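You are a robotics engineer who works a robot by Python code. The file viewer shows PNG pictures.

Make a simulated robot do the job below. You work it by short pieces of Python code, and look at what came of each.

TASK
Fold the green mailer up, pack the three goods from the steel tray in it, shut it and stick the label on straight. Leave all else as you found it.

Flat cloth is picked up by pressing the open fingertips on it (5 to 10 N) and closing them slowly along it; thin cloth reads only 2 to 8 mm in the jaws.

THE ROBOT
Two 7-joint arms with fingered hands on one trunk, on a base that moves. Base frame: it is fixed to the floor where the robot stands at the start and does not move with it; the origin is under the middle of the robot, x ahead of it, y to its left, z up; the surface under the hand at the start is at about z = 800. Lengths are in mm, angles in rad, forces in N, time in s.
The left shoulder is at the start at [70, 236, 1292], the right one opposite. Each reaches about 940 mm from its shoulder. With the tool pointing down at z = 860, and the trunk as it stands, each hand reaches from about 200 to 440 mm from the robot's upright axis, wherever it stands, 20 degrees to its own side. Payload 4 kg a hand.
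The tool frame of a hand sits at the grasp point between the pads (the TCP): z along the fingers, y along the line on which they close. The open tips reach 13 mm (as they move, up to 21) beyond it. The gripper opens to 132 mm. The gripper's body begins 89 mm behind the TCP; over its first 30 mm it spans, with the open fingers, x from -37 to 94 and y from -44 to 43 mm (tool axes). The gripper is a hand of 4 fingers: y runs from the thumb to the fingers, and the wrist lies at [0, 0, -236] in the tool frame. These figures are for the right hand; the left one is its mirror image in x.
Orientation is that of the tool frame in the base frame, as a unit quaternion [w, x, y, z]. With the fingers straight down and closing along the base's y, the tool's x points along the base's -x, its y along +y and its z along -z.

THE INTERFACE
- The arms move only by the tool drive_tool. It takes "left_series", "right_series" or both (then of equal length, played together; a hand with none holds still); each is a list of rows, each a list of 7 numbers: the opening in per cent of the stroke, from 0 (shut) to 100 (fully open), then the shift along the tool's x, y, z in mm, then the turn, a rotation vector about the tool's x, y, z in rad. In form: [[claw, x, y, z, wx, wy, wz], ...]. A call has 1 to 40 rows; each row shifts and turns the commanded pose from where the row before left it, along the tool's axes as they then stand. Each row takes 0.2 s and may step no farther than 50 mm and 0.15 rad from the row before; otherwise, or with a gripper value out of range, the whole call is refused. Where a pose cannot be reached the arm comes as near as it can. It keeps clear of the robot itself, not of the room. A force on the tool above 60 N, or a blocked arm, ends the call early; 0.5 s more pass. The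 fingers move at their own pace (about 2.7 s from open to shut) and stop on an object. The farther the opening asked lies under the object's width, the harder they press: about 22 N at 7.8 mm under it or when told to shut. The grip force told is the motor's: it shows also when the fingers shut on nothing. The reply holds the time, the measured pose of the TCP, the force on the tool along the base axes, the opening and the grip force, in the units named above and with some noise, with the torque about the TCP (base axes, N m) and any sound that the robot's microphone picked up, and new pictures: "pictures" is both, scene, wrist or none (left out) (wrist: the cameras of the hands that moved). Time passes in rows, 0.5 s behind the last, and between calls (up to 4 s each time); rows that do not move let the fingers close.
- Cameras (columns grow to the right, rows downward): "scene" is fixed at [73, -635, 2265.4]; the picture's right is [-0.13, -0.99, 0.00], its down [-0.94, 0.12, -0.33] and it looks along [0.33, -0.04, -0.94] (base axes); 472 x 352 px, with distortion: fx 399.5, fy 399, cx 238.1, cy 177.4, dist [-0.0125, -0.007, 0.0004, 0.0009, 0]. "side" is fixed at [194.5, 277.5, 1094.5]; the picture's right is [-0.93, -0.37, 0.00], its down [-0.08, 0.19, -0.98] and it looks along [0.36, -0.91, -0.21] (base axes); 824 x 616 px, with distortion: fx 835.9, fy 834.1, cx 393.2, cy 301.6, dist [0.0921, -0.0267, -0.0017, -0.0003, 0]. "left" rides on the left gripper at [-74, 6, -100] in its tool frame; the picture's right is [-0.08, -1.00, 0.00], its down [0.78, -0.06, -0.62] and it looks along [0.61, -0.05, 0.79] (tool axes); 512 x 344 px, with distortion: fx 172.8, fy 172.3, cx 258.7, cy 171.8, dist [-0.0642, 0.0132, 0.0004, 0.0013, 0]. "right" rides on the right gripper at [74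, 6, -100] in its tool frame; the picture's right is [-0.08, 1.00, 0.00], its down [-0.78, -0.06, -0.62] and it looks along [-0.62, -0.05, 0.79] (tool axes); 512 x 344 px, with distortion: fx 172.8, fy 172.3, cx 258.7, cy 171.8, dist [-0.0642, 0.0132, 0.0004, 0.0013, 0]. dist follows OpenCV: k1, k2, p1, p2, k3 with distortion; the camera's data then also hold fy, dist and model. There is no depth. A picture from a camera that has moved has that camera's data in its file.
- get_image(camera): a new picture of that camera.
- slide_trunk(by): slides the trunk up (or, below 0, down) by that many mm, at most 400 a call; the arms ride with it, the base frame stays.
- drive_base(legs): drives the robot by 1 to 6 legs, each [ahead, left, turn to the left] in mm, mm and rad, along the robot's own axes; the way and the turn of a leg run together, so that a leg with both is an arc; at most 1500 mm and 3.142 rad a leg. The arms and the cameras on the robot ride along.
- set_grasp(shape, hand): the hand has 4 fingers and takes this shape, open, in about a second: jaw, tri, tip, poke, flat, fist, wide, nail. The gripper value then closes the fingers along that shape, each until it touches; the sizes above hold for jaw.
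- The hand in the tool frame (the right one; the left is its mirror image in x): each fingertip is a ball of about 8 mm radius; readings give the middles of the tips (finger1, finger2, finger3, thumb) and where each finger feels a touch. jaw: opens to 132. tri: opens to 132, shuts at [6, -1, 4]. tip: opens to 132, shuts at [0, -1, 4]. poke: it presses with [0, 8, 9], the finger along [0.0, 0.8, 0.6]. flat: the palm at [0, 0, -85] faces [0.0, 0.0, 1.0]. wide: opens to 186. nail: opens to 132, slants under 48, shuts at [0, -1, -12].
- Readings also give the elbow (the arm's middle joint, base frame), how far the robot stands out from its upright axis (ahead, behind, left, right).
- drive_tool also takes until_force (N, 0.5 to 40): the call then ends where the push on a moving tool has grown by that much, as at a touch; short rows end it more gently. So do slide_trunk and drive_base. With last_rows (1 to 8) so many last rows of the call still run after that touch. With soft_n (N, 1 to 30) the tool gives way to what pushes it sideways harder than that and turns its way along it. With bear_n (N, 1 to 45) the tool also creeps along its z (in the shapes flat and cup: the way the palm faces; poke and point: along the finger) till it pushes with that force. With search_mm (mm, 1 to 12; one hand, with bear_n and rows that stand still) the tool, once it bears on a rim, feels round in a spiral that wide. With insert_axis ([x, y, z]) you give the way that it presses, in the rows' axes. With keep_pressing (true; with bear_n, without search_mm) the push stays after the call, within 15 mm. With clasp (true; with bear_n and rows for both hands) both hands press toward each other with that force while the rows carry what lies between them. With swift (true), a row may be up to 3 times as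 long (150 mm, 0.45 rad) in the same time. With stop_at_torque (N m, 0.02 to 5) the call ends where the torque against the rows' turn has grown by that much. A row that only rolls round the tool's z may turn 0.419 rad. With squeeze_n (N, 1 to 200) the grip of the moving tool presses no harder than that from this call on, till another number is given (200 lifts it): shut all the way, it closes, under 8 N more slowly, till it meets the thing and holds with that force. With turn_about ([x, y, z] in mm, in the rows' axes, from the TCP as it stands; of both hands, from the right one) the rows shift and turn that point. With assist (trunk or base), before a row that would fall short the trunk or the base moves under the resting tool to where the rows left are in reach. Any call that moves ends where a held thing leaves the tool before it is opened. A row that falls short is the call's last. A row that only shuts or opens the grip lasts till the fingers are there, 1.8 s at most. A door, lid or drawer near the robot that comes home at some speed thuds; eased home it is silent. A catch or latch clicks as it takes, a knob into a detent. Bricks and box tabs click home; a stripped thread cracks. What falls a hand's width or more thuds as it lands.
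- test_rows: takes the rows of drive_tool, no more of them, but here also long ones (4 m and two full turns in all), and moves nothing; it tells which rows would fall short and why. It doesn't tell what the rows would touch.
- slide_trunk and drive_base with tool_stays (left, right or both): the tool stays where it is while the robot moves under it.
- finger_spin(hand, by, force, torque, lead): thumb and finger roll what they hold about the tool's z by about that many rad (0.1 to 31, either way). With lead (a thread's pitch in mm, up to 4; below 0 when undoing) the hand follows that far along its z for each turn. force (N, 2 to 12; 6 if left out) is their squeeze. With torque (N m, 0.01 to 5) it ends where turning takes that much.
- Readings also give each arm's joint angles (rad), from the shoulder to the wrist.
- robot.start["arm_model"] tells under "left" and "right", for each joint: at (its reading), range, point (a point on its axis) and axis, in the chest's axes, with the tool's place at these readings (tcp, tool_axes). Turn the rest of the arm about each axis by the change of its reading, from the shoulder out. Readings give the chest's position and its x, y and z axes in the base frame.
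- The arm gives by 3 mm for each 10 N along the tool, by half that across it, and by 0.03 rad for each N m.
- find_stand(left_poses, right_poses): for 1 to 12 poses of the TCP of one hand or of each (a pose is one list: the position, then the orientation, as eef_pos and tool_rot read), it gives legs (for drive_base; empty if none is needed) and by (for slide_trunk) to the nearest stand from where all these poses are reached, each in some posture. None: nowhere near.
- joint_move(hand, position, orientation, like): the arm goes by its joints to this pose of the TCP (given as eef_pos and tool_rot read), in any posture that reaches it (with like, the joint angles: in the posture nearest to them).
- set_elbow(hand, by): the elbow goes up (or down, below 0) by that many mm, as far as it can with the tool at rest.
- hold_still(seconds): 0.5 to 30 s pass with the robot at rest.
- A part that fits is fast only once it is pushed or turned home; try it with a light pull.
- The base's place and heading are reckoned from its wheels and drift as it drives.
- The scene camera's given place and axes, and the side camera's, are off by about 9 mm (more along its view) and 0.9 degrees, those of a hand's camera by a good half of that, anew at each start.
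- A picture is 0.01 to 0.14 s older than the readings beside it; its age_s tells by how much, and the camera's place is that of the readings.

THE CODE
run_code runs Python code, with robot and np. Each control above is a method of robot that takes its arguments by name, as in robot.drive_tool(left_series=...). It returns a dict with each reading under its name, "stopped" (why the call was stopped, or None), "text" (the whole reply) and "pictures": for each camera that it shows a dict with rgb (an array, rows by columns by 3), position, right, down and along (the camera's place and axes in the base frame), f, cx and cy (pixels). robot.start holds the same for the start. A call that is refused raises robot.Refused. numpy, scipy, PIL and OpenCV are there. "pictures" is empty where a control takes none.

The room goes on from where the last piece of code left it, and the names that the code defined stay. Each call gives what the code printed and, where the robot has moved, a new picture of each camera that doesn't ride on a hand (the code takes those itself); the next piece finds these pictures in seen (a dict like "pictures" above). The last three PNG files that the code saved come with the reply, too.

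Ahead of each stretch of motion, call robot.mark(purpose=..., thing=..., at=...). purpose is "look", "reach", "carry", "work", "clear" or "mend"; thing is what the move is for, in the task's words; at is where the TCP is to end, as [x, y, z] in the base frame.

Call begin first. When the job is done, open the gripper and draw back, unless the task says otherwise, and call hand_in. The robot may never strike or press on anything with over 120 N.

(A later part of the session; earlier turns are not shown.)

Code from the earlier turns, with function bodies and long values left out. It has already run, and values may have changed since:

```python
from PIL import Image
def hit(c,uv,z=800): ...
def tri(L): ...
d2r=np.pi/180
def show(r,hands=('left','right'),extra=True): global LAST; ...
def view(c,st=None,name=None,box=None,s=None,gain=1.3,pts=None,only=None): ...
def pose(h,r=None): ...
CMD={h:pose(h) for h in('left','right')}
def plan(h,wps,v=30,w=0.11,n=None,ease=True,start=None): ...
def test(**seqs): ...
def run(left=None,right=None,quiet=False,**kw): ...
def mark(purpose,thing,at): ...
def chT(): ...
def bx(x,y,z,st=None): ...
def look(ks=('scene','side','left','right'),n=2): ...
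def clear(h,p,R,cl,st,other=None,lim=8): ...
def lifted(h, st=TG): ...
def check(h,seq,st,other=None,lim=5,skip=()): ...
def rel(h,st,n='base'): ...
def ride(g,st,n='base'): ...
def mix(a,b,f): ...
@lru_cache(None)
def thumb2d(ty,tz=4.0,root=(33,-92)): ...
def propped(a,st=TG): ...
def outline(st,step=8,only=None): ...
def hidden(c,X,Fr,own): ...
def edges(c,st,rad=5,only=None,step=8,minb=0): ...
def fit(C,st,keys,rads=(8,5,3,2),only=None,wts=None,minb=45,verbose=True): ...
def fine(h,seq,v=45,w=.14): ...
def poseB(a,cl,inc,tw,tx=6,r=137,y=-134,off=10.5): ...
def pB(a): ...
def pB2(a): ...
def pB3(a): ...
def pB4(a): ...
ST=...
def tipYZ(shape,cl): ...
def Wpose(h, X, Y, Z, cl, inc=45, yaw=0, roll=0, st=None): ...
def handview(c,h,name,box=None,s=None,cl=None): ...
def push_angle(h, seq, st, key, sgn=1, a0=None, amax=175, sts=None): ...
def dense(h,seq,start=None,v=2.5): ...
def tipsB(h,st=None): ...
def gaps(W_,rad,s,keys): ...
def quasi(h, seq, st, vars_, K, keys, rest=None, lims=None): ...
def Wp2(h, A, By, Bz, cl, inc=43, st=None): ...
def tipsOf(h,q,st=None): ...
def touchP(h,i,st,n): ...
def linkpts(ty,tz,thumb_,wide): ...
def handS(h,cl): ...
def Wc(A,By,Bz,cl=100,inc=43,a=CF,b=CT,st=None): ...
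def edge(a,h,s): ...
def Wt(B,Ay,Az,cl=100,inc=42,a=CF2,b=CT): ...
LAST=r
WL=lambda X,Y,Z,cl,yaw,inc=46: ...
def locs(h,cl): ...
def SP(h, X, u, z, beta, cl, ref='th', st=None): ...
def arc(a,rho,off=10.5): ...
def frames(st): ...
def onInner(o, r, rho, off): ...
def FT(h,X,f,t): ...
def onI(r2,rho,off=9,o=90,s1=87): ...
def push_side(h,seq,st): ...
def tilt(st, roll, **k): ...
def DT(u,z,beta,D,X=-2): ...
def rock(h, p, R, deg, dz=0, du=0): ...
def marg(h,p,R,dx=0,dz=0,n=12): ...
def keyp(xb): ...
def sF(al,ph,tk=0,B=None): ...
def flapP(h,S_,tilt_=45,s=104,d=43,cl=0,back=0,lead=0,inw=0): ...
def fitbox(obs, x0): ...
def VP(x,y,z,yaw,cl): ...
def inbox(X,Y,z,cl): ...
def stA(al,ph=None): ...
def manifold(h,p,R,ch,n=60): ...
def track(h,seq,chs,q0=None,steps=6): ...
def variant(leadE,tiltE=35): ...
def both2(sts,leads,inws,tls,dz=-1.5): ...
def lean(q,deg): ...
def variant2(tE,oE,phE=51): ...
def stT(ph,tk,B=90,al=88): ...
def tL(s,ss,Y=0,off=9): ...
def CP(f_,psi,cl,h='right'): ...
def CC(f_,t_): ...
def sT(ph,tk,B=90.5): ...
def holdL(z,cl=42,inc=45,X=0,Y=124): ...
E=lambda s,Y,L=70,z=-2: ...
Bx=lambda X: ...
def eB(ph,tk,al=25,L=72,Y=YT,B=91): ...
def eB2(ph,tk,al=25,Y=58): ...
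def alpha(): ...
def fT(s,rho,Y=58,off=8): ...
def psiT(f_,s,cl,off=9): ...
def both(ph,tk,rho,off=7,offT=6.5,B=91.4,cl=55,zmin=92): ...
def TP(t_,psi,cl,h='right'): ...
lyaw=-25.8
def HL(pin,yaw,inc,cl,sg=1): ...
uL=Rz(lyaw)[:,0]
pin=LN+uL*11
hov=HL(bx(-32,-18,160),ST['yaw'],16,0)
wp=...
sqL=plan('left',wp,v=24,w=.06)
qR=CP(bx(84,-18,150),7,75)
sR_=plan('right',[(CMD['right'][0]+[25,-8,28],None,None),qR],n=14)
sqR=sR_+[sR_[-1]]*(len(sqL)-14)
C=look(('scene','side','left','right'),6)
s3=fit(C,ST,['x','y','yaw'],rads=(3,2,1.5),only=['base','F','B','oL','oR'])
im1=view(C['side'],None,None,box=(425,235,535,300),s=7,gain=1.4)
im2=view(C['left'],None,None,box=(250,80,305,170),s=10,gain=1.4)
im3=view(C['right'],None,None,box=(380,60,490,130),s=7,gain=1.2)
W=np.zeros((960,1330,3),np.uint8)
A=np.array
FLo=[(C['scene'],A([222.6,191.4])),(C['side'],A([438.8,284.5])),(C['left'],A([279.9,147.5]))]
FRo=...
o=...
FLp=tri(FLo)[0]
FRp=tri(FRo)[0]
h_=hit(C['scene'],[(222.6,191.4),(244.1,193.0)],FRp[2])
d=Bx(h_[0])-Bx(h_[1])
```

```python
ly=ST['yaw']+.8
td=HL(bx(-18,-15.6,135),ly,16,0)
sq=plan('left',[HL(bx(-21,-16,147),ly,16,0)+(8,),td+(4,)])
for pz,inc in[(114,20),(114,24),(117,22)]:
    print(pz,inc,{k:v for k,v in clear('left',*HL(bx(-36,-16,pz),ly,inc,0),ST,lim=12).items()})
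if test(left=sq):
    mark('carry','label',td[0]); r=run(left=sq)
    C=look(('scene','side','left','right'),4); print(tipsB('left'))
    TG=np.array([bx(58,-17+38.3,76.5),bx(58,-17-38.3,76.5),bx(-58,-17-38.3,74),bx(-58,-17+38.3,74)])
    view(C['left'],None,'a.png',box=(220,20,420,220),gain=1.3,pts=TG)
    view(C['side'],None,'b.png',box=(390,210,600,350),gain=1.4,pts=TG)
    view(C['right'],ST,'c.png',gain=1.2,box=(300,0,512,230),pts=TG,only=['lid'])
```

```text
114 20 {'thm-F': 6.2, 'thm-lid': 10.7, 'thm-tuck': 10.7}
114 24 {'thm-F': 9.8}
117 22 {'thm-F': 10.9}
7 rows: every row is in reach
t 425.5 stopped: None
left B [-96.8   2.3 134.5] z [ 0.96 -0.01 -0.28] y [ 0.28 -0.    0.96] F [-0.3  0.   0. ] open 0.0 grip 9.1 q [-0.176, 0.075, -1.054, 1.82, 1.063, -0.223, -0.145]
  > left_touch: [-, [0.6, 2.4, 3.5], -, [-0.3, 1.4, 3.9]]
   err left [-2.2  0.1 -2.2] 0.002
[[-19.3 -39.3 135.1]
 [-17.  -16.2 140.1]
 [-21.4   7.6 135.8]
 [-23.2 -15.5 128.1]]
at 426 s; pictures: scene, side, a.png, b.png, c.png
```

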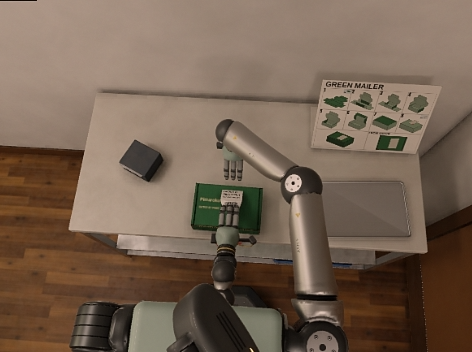

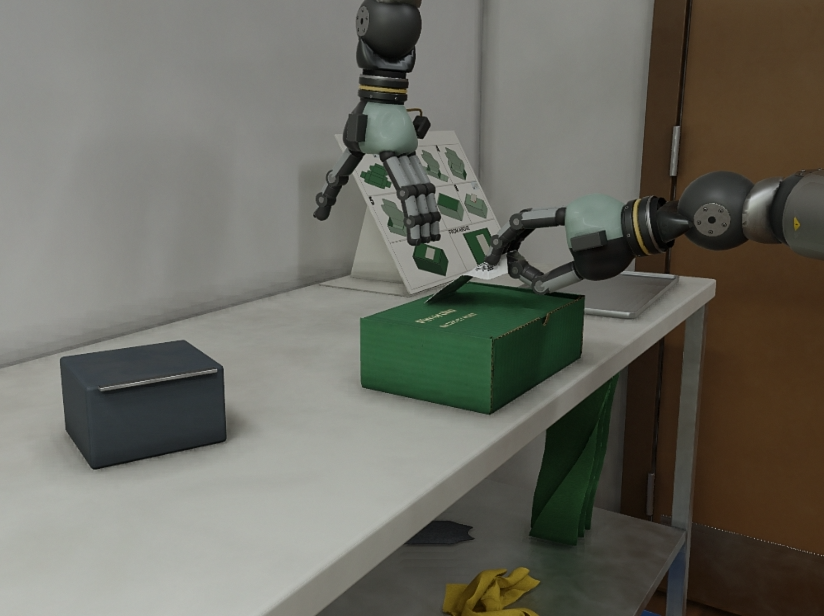

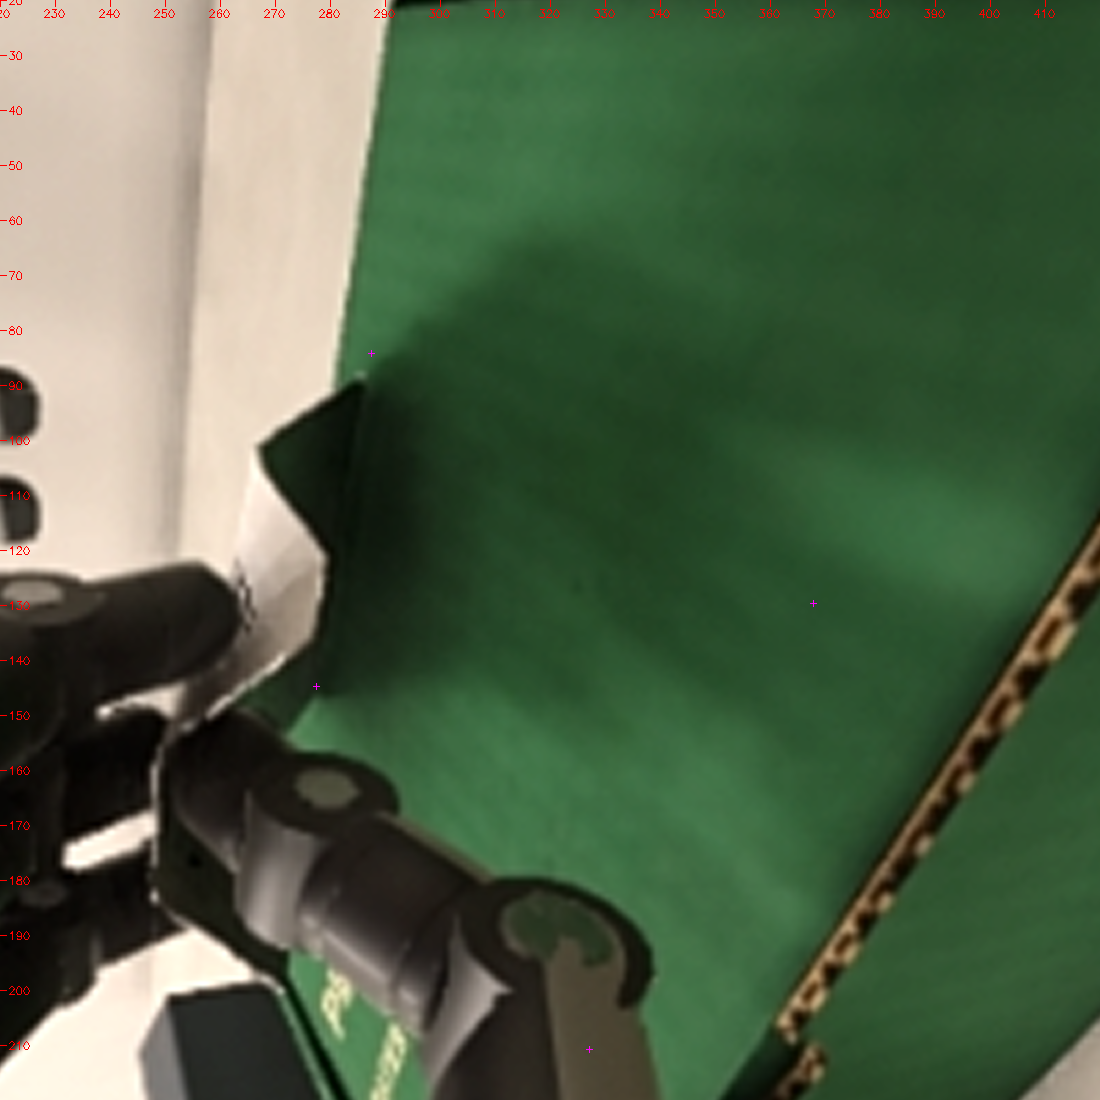

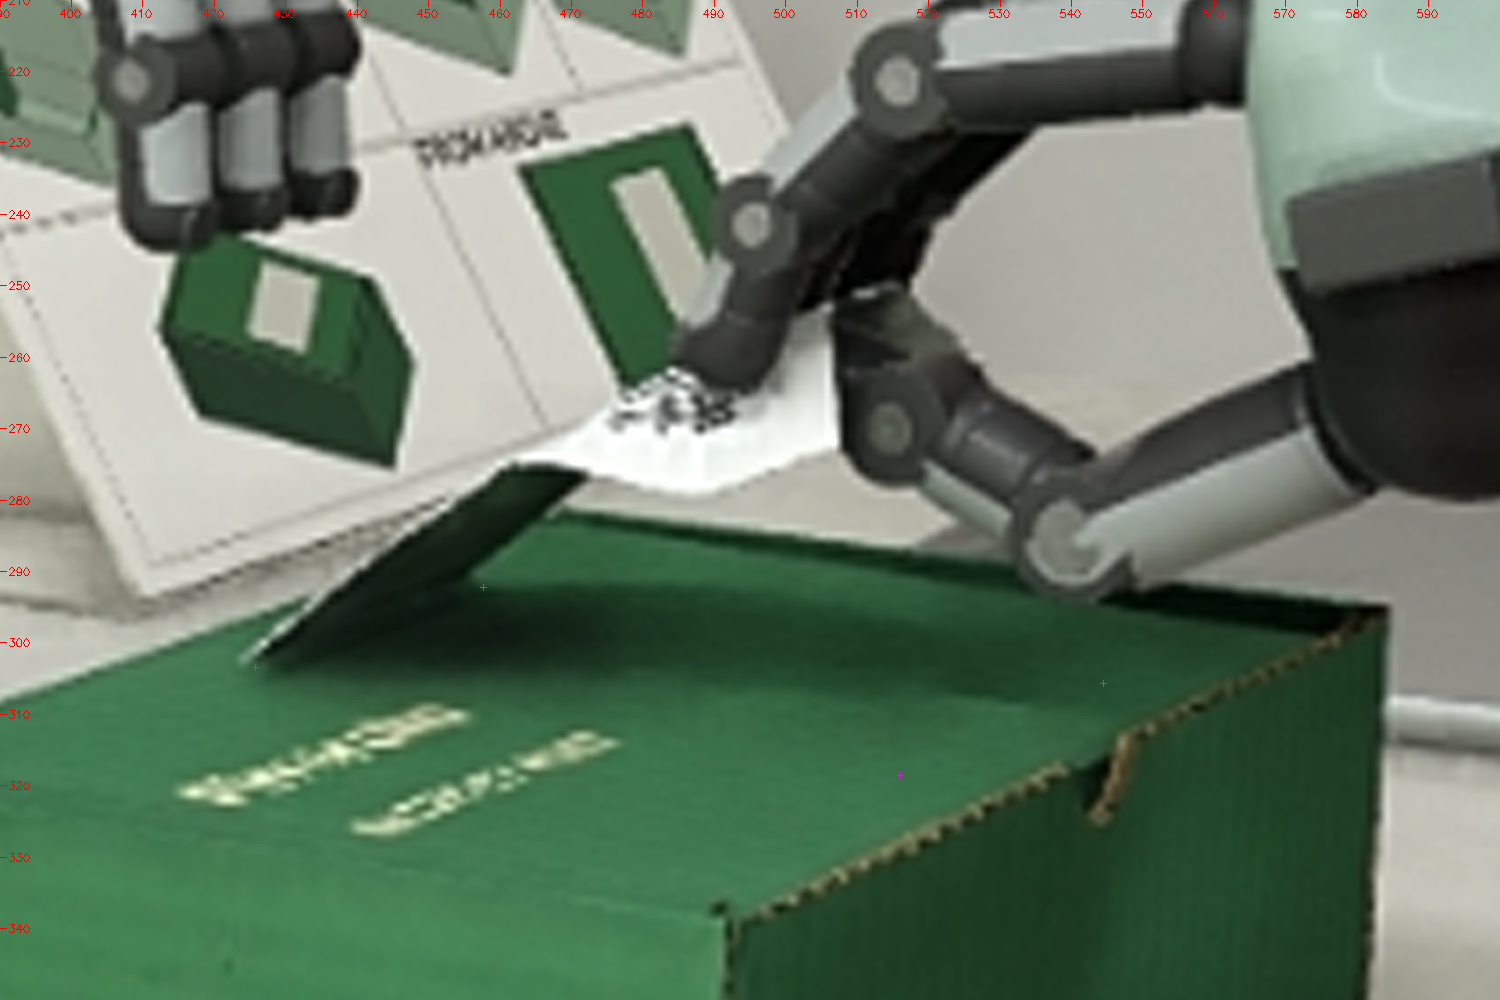

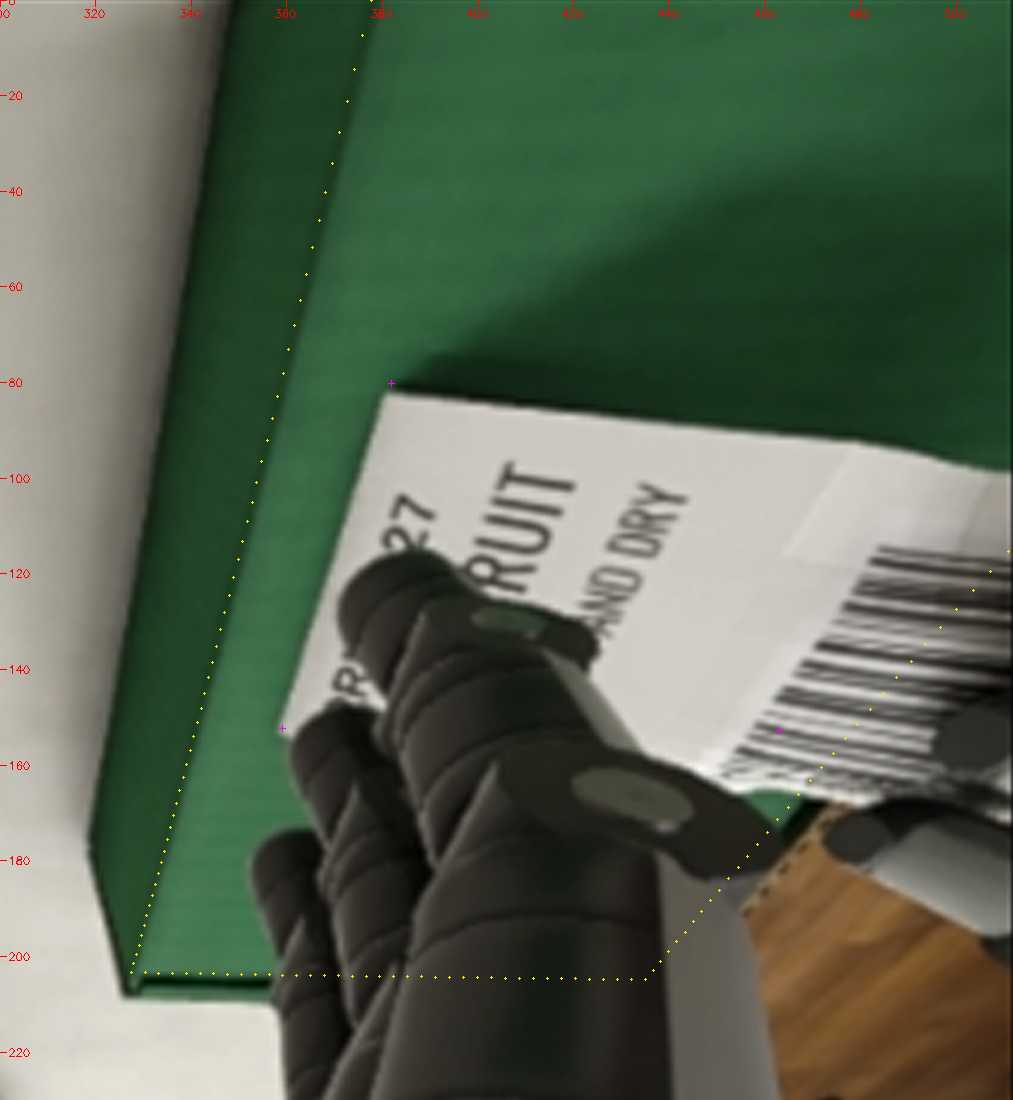

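```python
arc=[]
for a,inc in[(33,17),(30,18.2),(27,19.5),(24.5,21),(22.5,22)]:
    arc.append(HL(bx(58.5-98*np.cos(a*d2r)+1,-15.6,76.5+98*np.sin(a*d2r)+1.5),ly,inc,0))
sqL=plan('left',arc,v=4,w=.03)
qR=CP(bx(49,-20,96),6,78)
sqR=plan('right',[CP(bx(58,-20,118),6.5,77),qR],n=len(sqL))
check('left',sqL,ST,other=sqR,lim=30,skip=('-eB','-eF','-iL','-dL','-sL','-iR','-dR','-sR'))
if test(left=sqL,right=sqR):
    mark('carry','label',arc[-1][0]); r=run(left=sqL,right=sqR)
    C=look(('scene','side','left','right'),4); print(tipsB('left'),tipsB('right'))
    view(C['left'],None,'a.png',box=(200,20,420,220),gain=1.3,pts=TG)
    view(C['side'],None,'b.png',box=(390,210,600,350),gain=1.4,pts=TG)
    view(C['right'],ST,'c.png',gain=1.2,box=(280,0,512,250),pts=TG,only=['lid'])
```

```text
left clearances {'thm-F': (8.4, 7), 'thm-lid': (12.6, 7), 'thm-tuck': (12.6, 7), 'thp-F': (15.5, 7), 'thd-lid': (17.5, 7), 'thp-lid': (20.9, 7), 'thp-tuck': (20.9, 7), 'thtip-lid': (23.7, 7), 'thd-tuck': (25.2, 7), 'thd-F': (26.0, 7)}
8 rows: every row is in reach
t 427.7 stopped: None
left B [-108.2    2.3  116.3] z [ 0.93 -0.01 -0.38] y [ 0.38 -0.01  0.93] F [ 0.1 -0.6 -0.2] open 0.0 grip 9.2 q [-0.192, 0.07, -1.051, 1.843, 1.08, -0.323, -0.175]
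right B [ 56.   -4.2 101. ] z [ 0.09 -0.   -1.  ] y [-0.99  0.02 -0.09] F [ 1.6  0.4 -0.2] open 143.0 grip 0.1 q [1.569, -0.003, -2.138, 1.065, -1.025, 0.173, -0.401]
  > left_touch: [-, [-0.4, 1.9, 4.5], -, [-1.0, -0.3, 3.9]]
   err left [-0.8 -0.2 -1.3] 0.003
   err right [-0.4  1.3 -4.2] 0.012
[[-30.7 -39.6 116.4]
 [-27.9 -16.5 121.1]
 [-32.7   7.3 117.2]
 [-35.3 -15.7 109.8]] [[ 49.1 -42.5  91.4]
 [ 49.7 -20.1  91.7]
 [ 48.9   4.1  91.7]
 [210.1 -18.  108. ]]
at 428 s; pictures: scene, side, a.png, b.png, c.png
```

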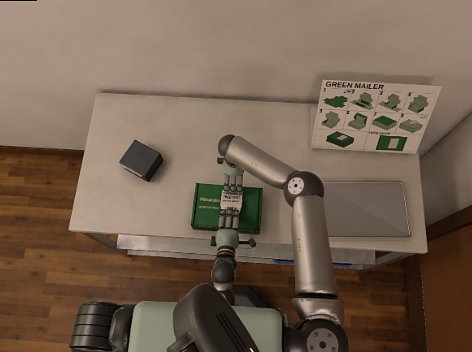

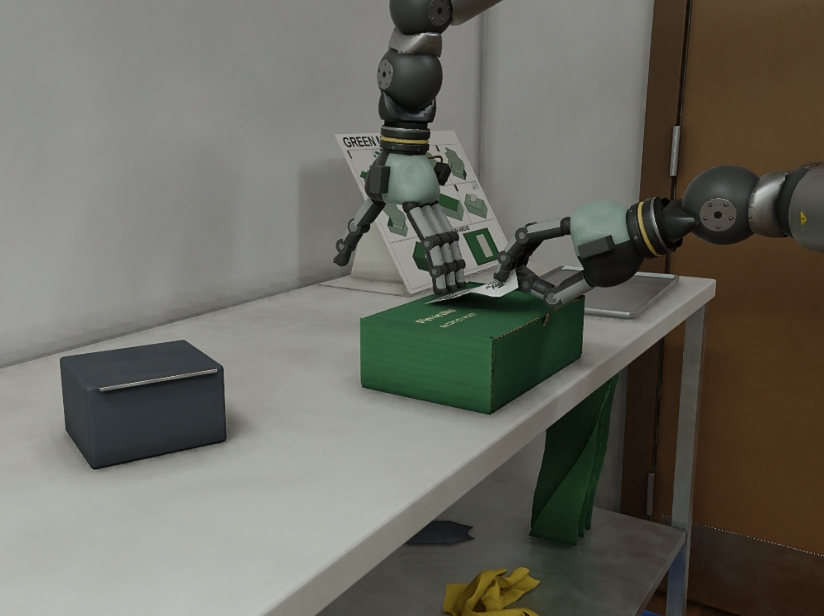

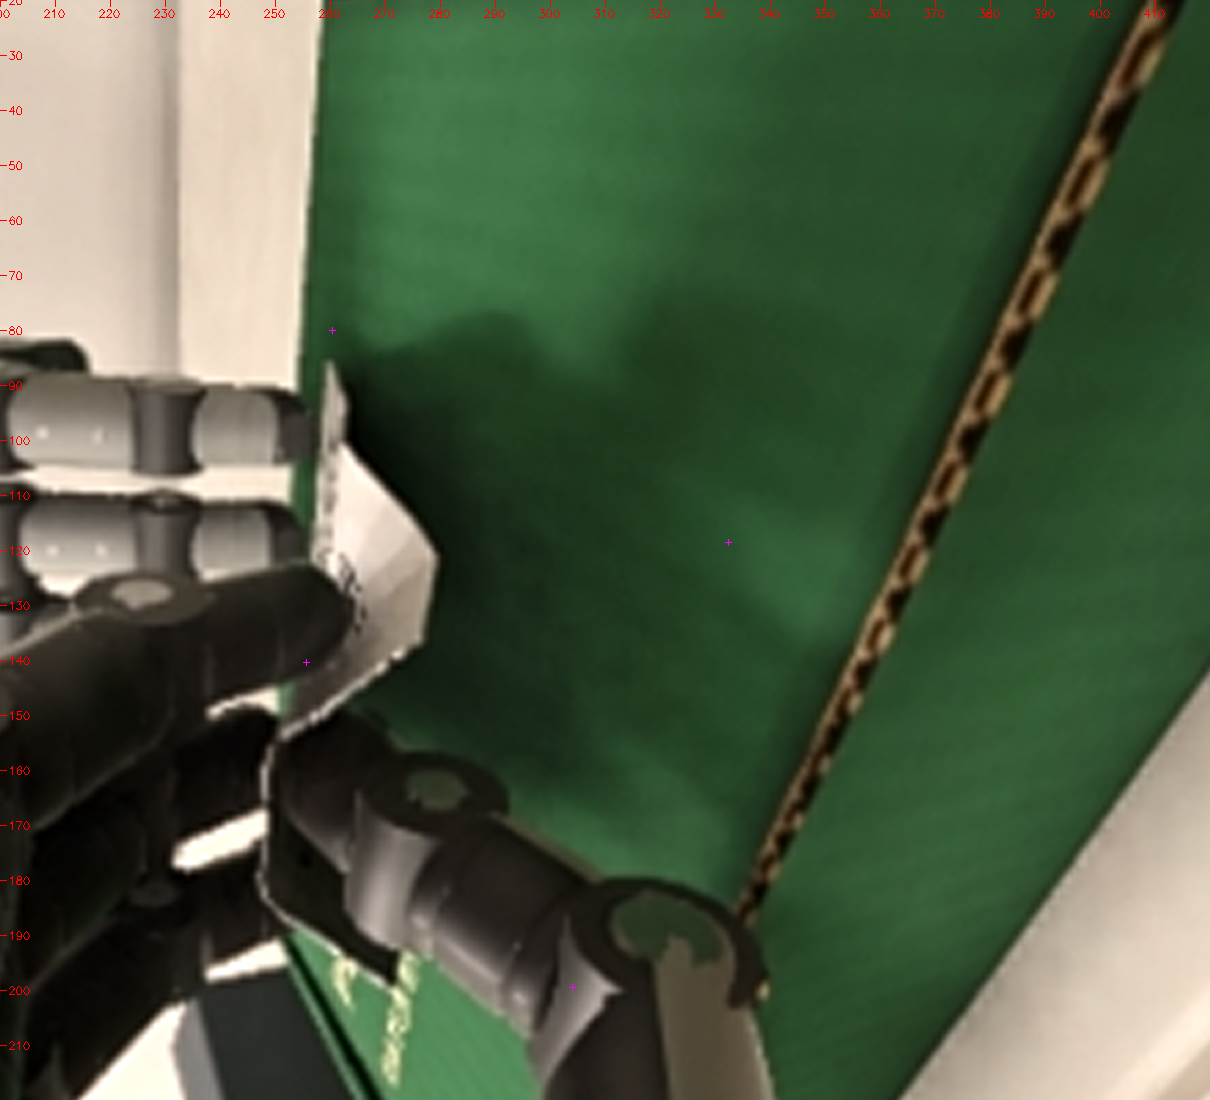

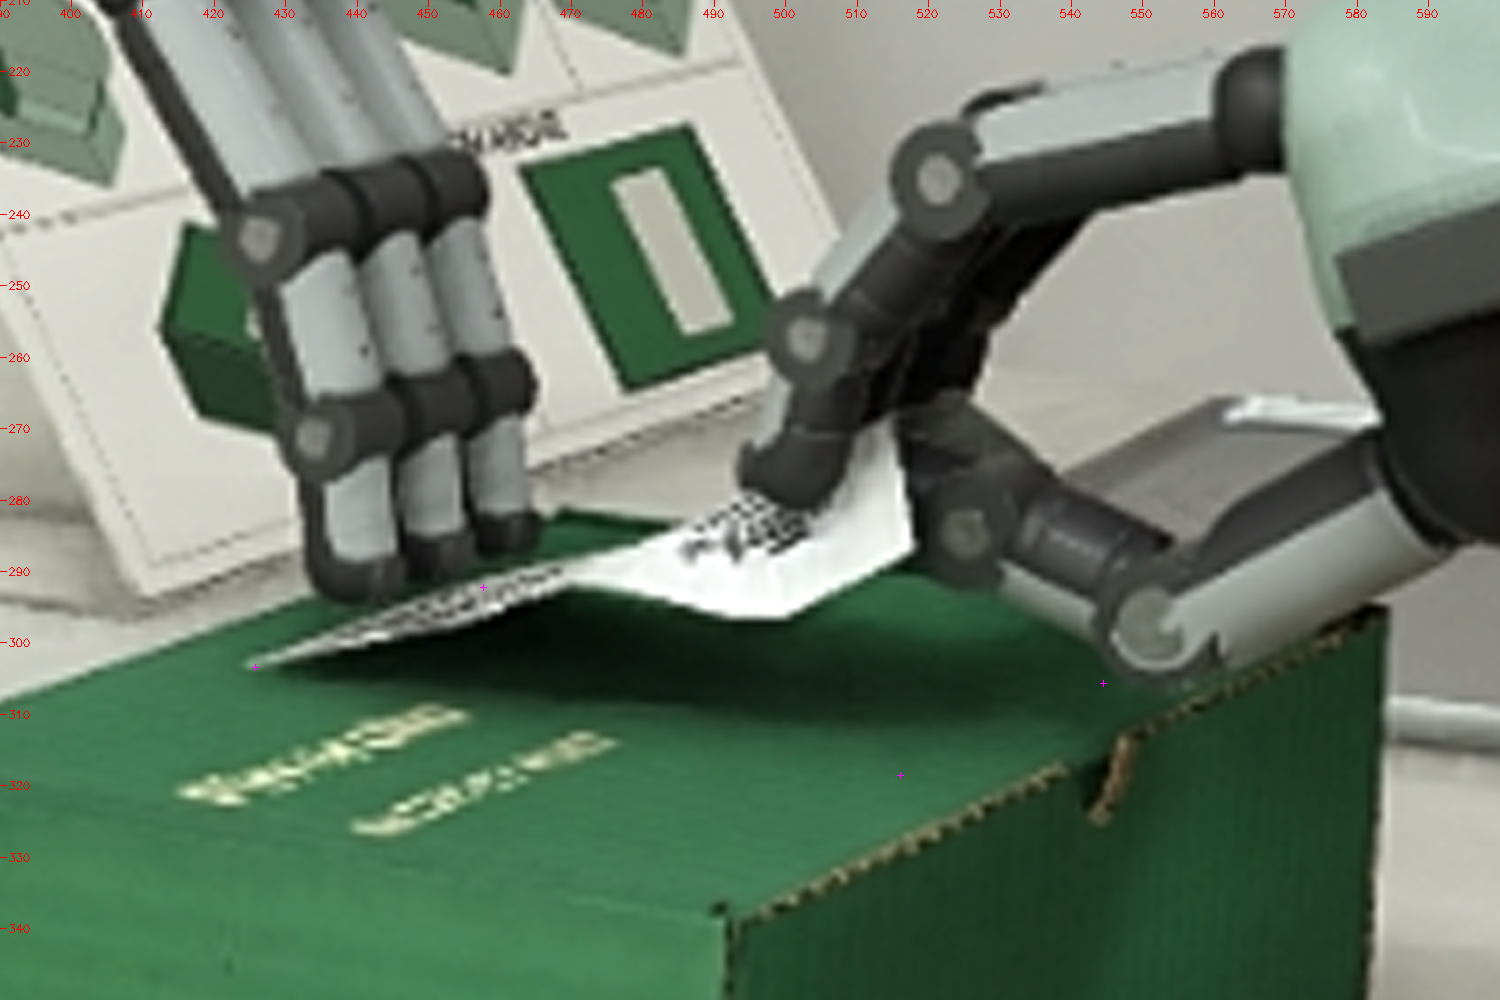

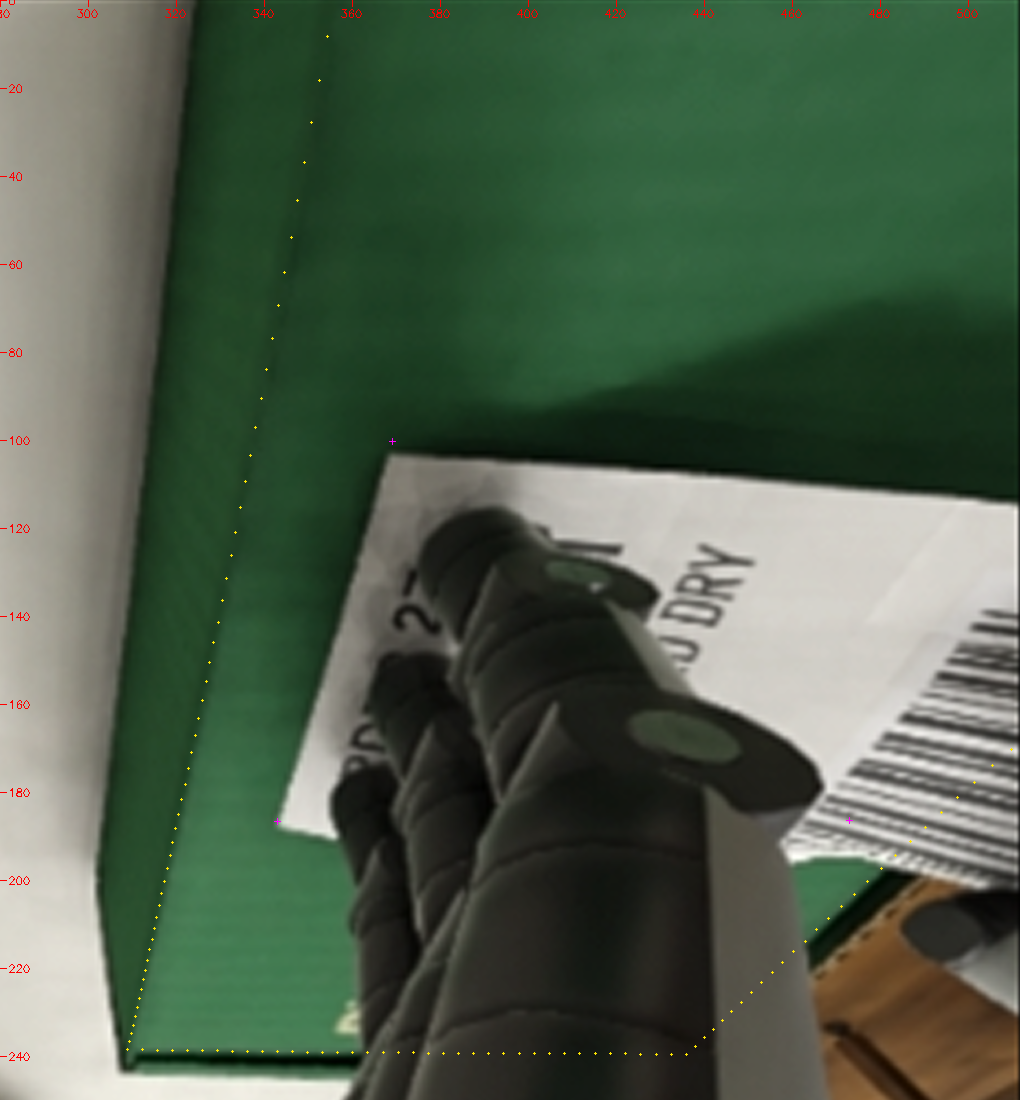

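```python
q=CP(bx(49.5,-18,81),6,78)
sq=plan('right',[q],v=2.5,ease=False)
mark('work','label',q[0]); r=run(right=sq,until_force=6)
p,R=CMD['right']
print(tipsB('right'),alpha())
C=look(('side','left','right'),3)
view(C['side'],None,'b.png',box=(390,210,600,350),gain=1.4,pts=TG)
view(C['right'],ST,'c.png',gain=1.2,box=(280,0,512,250),pts=TG,only=['lid'])
```

```text
t 429.8 stopped: stopped in row 7 (right hand): the force on the tool changed by as much as was asked; the commanded pose now lies on the row's line, as far along as the tool got
right B [58.2 -2.2 93.4] z [ 0.09 -0.   -1.  ] y [-1.    0.01 -0.09] F [-1.   0.   0.7] open 144.4 grip 0.1 q [1.55, -0.023, -2.145, 1.021, -1.019, 0.187, -0.419]
  > left_touch: [-, [0.1, 2.2, 4.1], -, [0.1, 1.1, 3.8]]
  > right_touch: [[22.4, 80.9, 9.2], [-0.3, 81.7, 9.1], [-23.4, 82.1, 9.5], -]
  > stopped in row 7 (right hand): the force on the tool changed by as much as was asked; the commanded pose now lies on the row's line, as far along as the tool got
   err right [1.3 1.3 3.2] 0.02
[[ 51.3 -40.7  84.3]
 [ 50.9 -17.   85.8]
 [ 50.2   5.7  84.9]
 [212.2 -15.6  99.8]] [(0, [-0.2, 0.9, -7.0], 92), (1, [-0.9, -0.1, -8.5], 96), (2, [-0.7, 0.3, -8.1], 95)]
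at 430 s; pictures: scene, side, b.png, c.png
```

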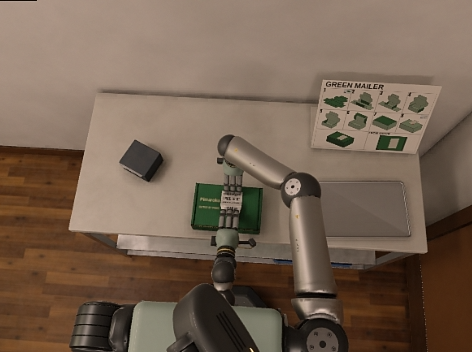

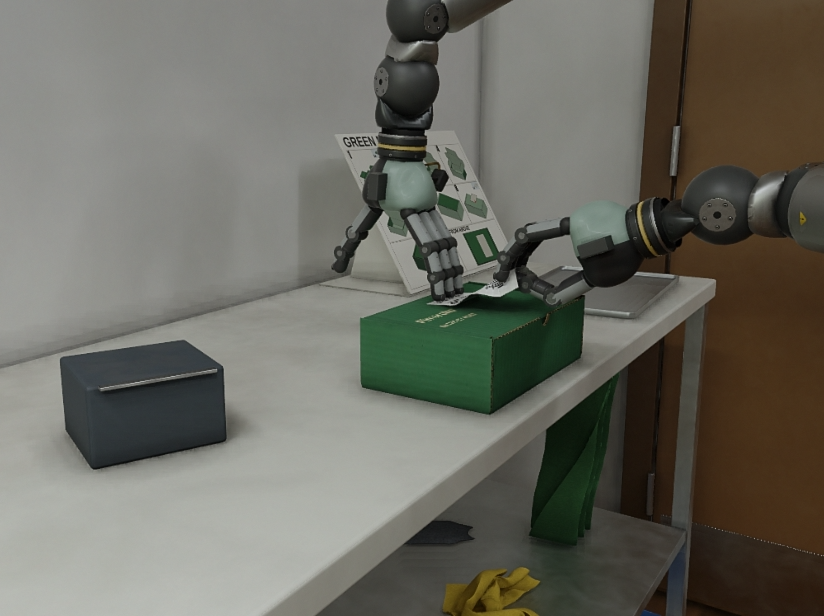

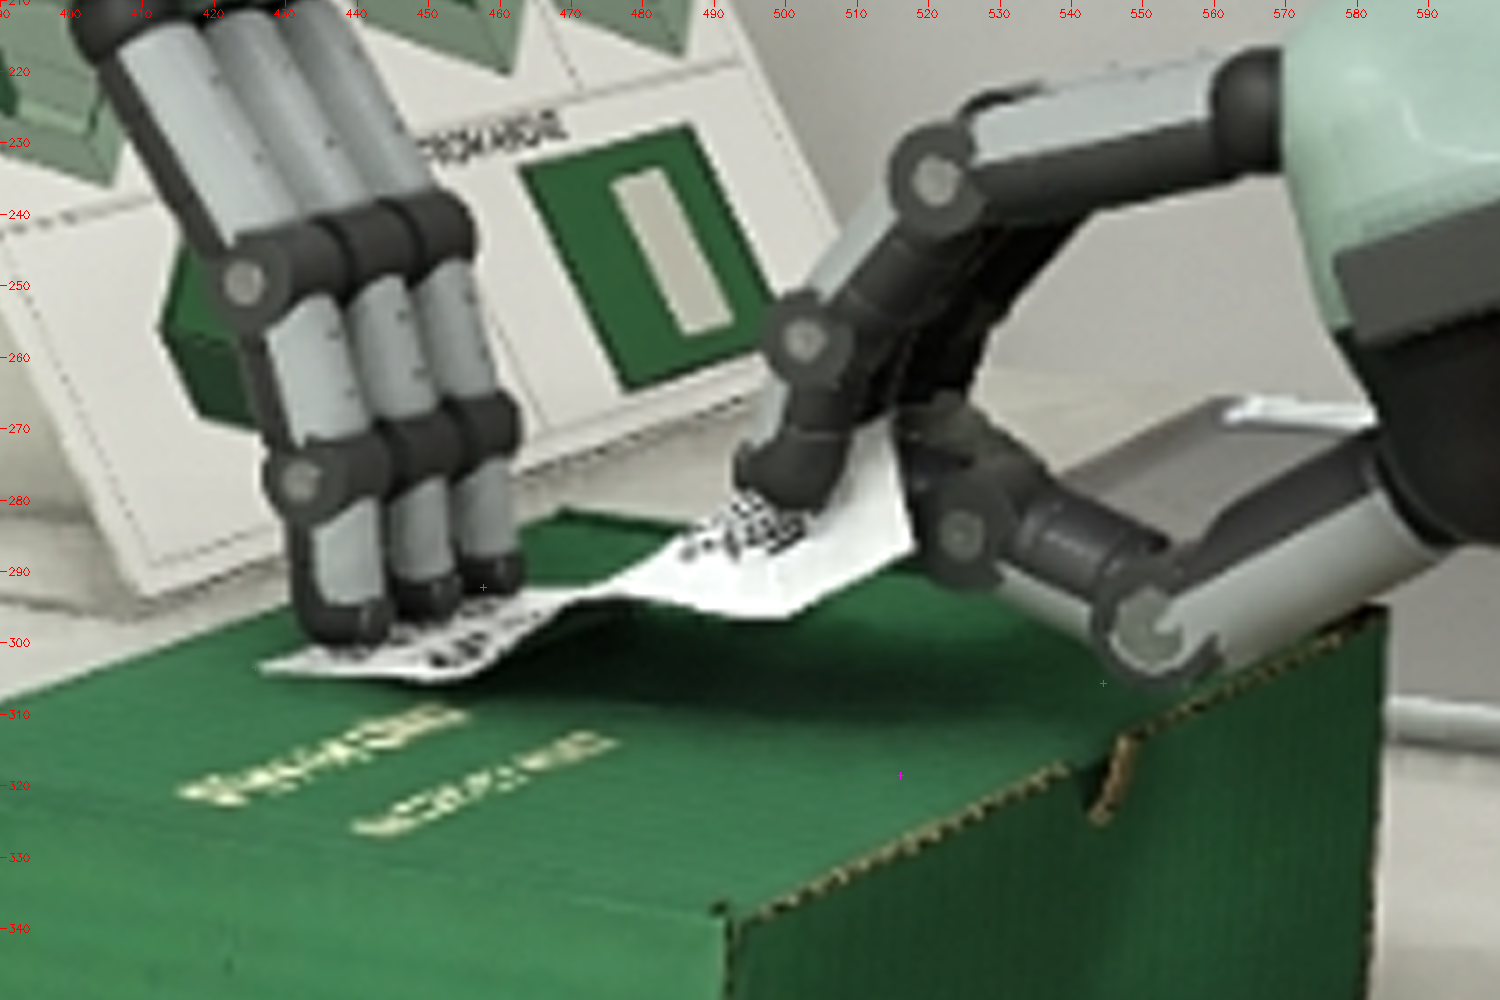

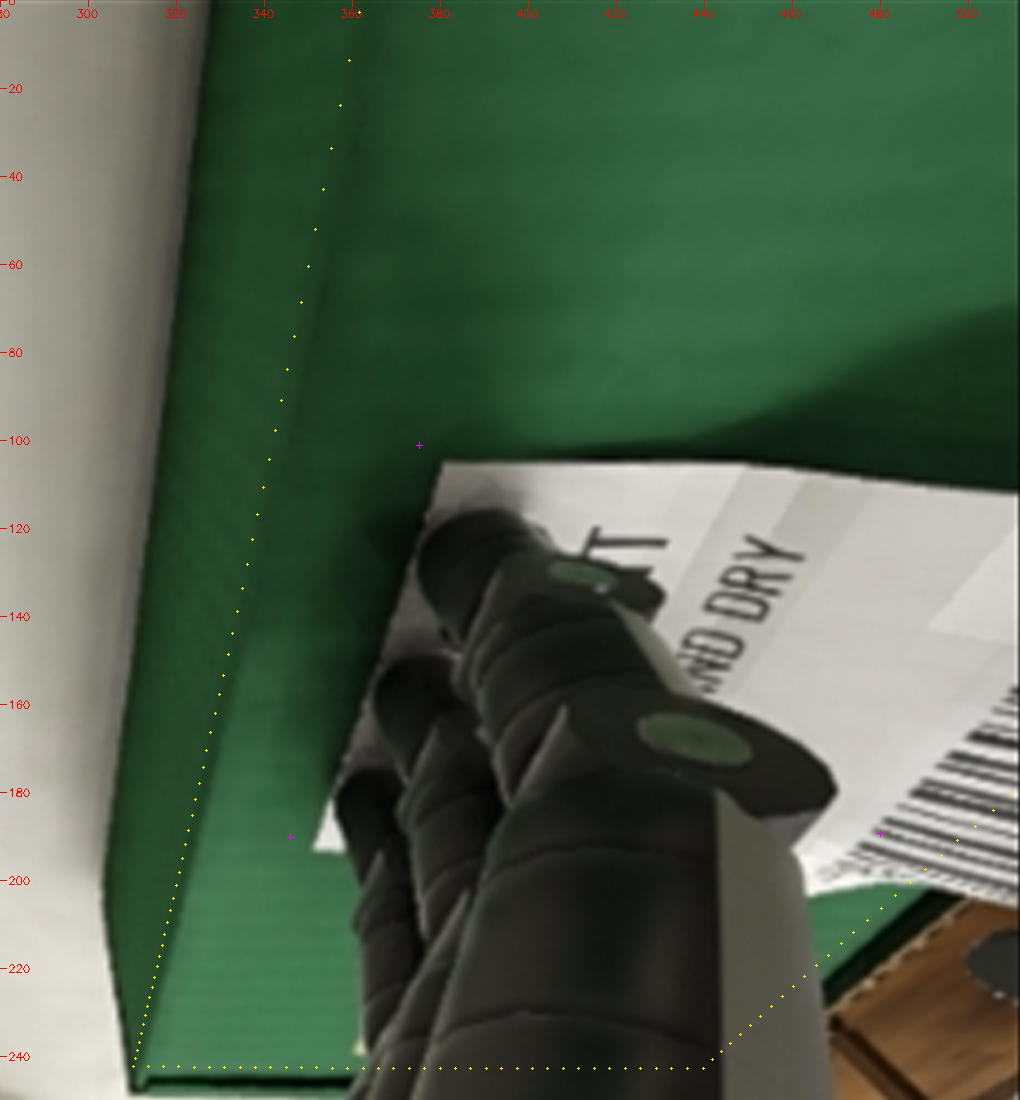

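```python
p,R=CMD['right']
r=run(right=[(p-[0,0,1.5],R,78),(p-[0,0,3],R,78)])
print(tipsB('right'))
if LAST['right_wrist_force'][2]>2.5:
    sq=[HL(bx(-31,-15.6,117.5),ly,22,4),HL(bx(-31.5,-15.6,120),ly,22,8),HL(bx(-33,-15.6,121),ly,22,10)]+plan('left',[HL(bx(-55,-15.6,120),ly,22,10)+(8,),HL(bx(-104,-15.6,112),ly,22,10)+(14,)],start=HL(bx(-33,-15.6,121),ly,22,10)[:2],ease=False)
    sq=sq[:3]+[(a,b,10) for a,b,c in sq[3:]]
    check('left',dense('left',sq),ST,other=(*CMD['right'],78),lim=12)
    if test(left=sq):
        mark('clear','label',sq[-1][0]); r=run(left=sq); show(r,('right',),False)
        C=look(('side','left','right'),3)
        view(C['left'],None,'a.png',box=(200,20,420,220),gain=1.3,pts=TG)
        view(C['side'],None,'b.png',box=(390,210,620,370),gain=1.4,pts=TG)
        view(C['right'],ST,'c.png',gain=1.2,box=(280,0,512,250),pts=TG,only=['lid'])
```

```text
t 430.7 stopped: None
right B [57.5 -0.9 92.3] z [ 0.08 -0.   -1.  ] y [-1.    0.01 -0.08] F [0.3 0.5 5.3] open 144.8 grip 0.0 q [1.545, -0.026, -2.149, 1.009, -1.019, 0.195, -0.424]
  > left_touch: [-, [0.4, 2.6, 4.0], -, [-0.2, 1.8, 4.0]]
  > right_touch: [[23.4, 80.9, 8.0], [1.2, 83.4, 8.1], [-23.2, 81.8, 8.1], -]
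   err right [-0.7  1.3  1.9] 0.005
[[ 50.4 -38.4  84.3]
 [ 49.6 -16.7  83.5]
 [ 48.1   6.4  84.4]
 [211.6 -14.5  98.4]]
left clearances {'thm-F': (8.3, 1), 'thd-F': (11.5, 15)}
10 rows: every row is in reach
t 433.2 stopped: None
left B [-182.2    3.8  113.6] z [ 0.93 -0.01 -0.38] y [ 0.38 -0.01  0.93] F [ 0.4  0.8 -0.1] open 17.9 grip 0.0 q [-0.335, 0.113, -1.138, 1.913, 1.15, -0.192, -0.204]
  > left_touch: [-, -, -, [-0.5, -9.6, 4.0]]
  > right_touch: [[22.6, 81.4, 8.4], [-0.4, 79.9, 7.9], [-23.4, 81.0, 8.1], -]
   err left [-1.8 -0.3 -0.5] 0.003
t 433.2 stopped: None
right B [56.5 -1.9 90.6] z [ 0.08 -0.   -1.  ] y [-1.    0.01 -0.08] F [1.2 0.8 5.1] open 144.0 grip 0.0 q [1.543, -0.026, -2.149, 1.007, -1.018, 0.192, -0.422]
at 433 s; pictures: scene, side, a.png, b.png, c.png
```

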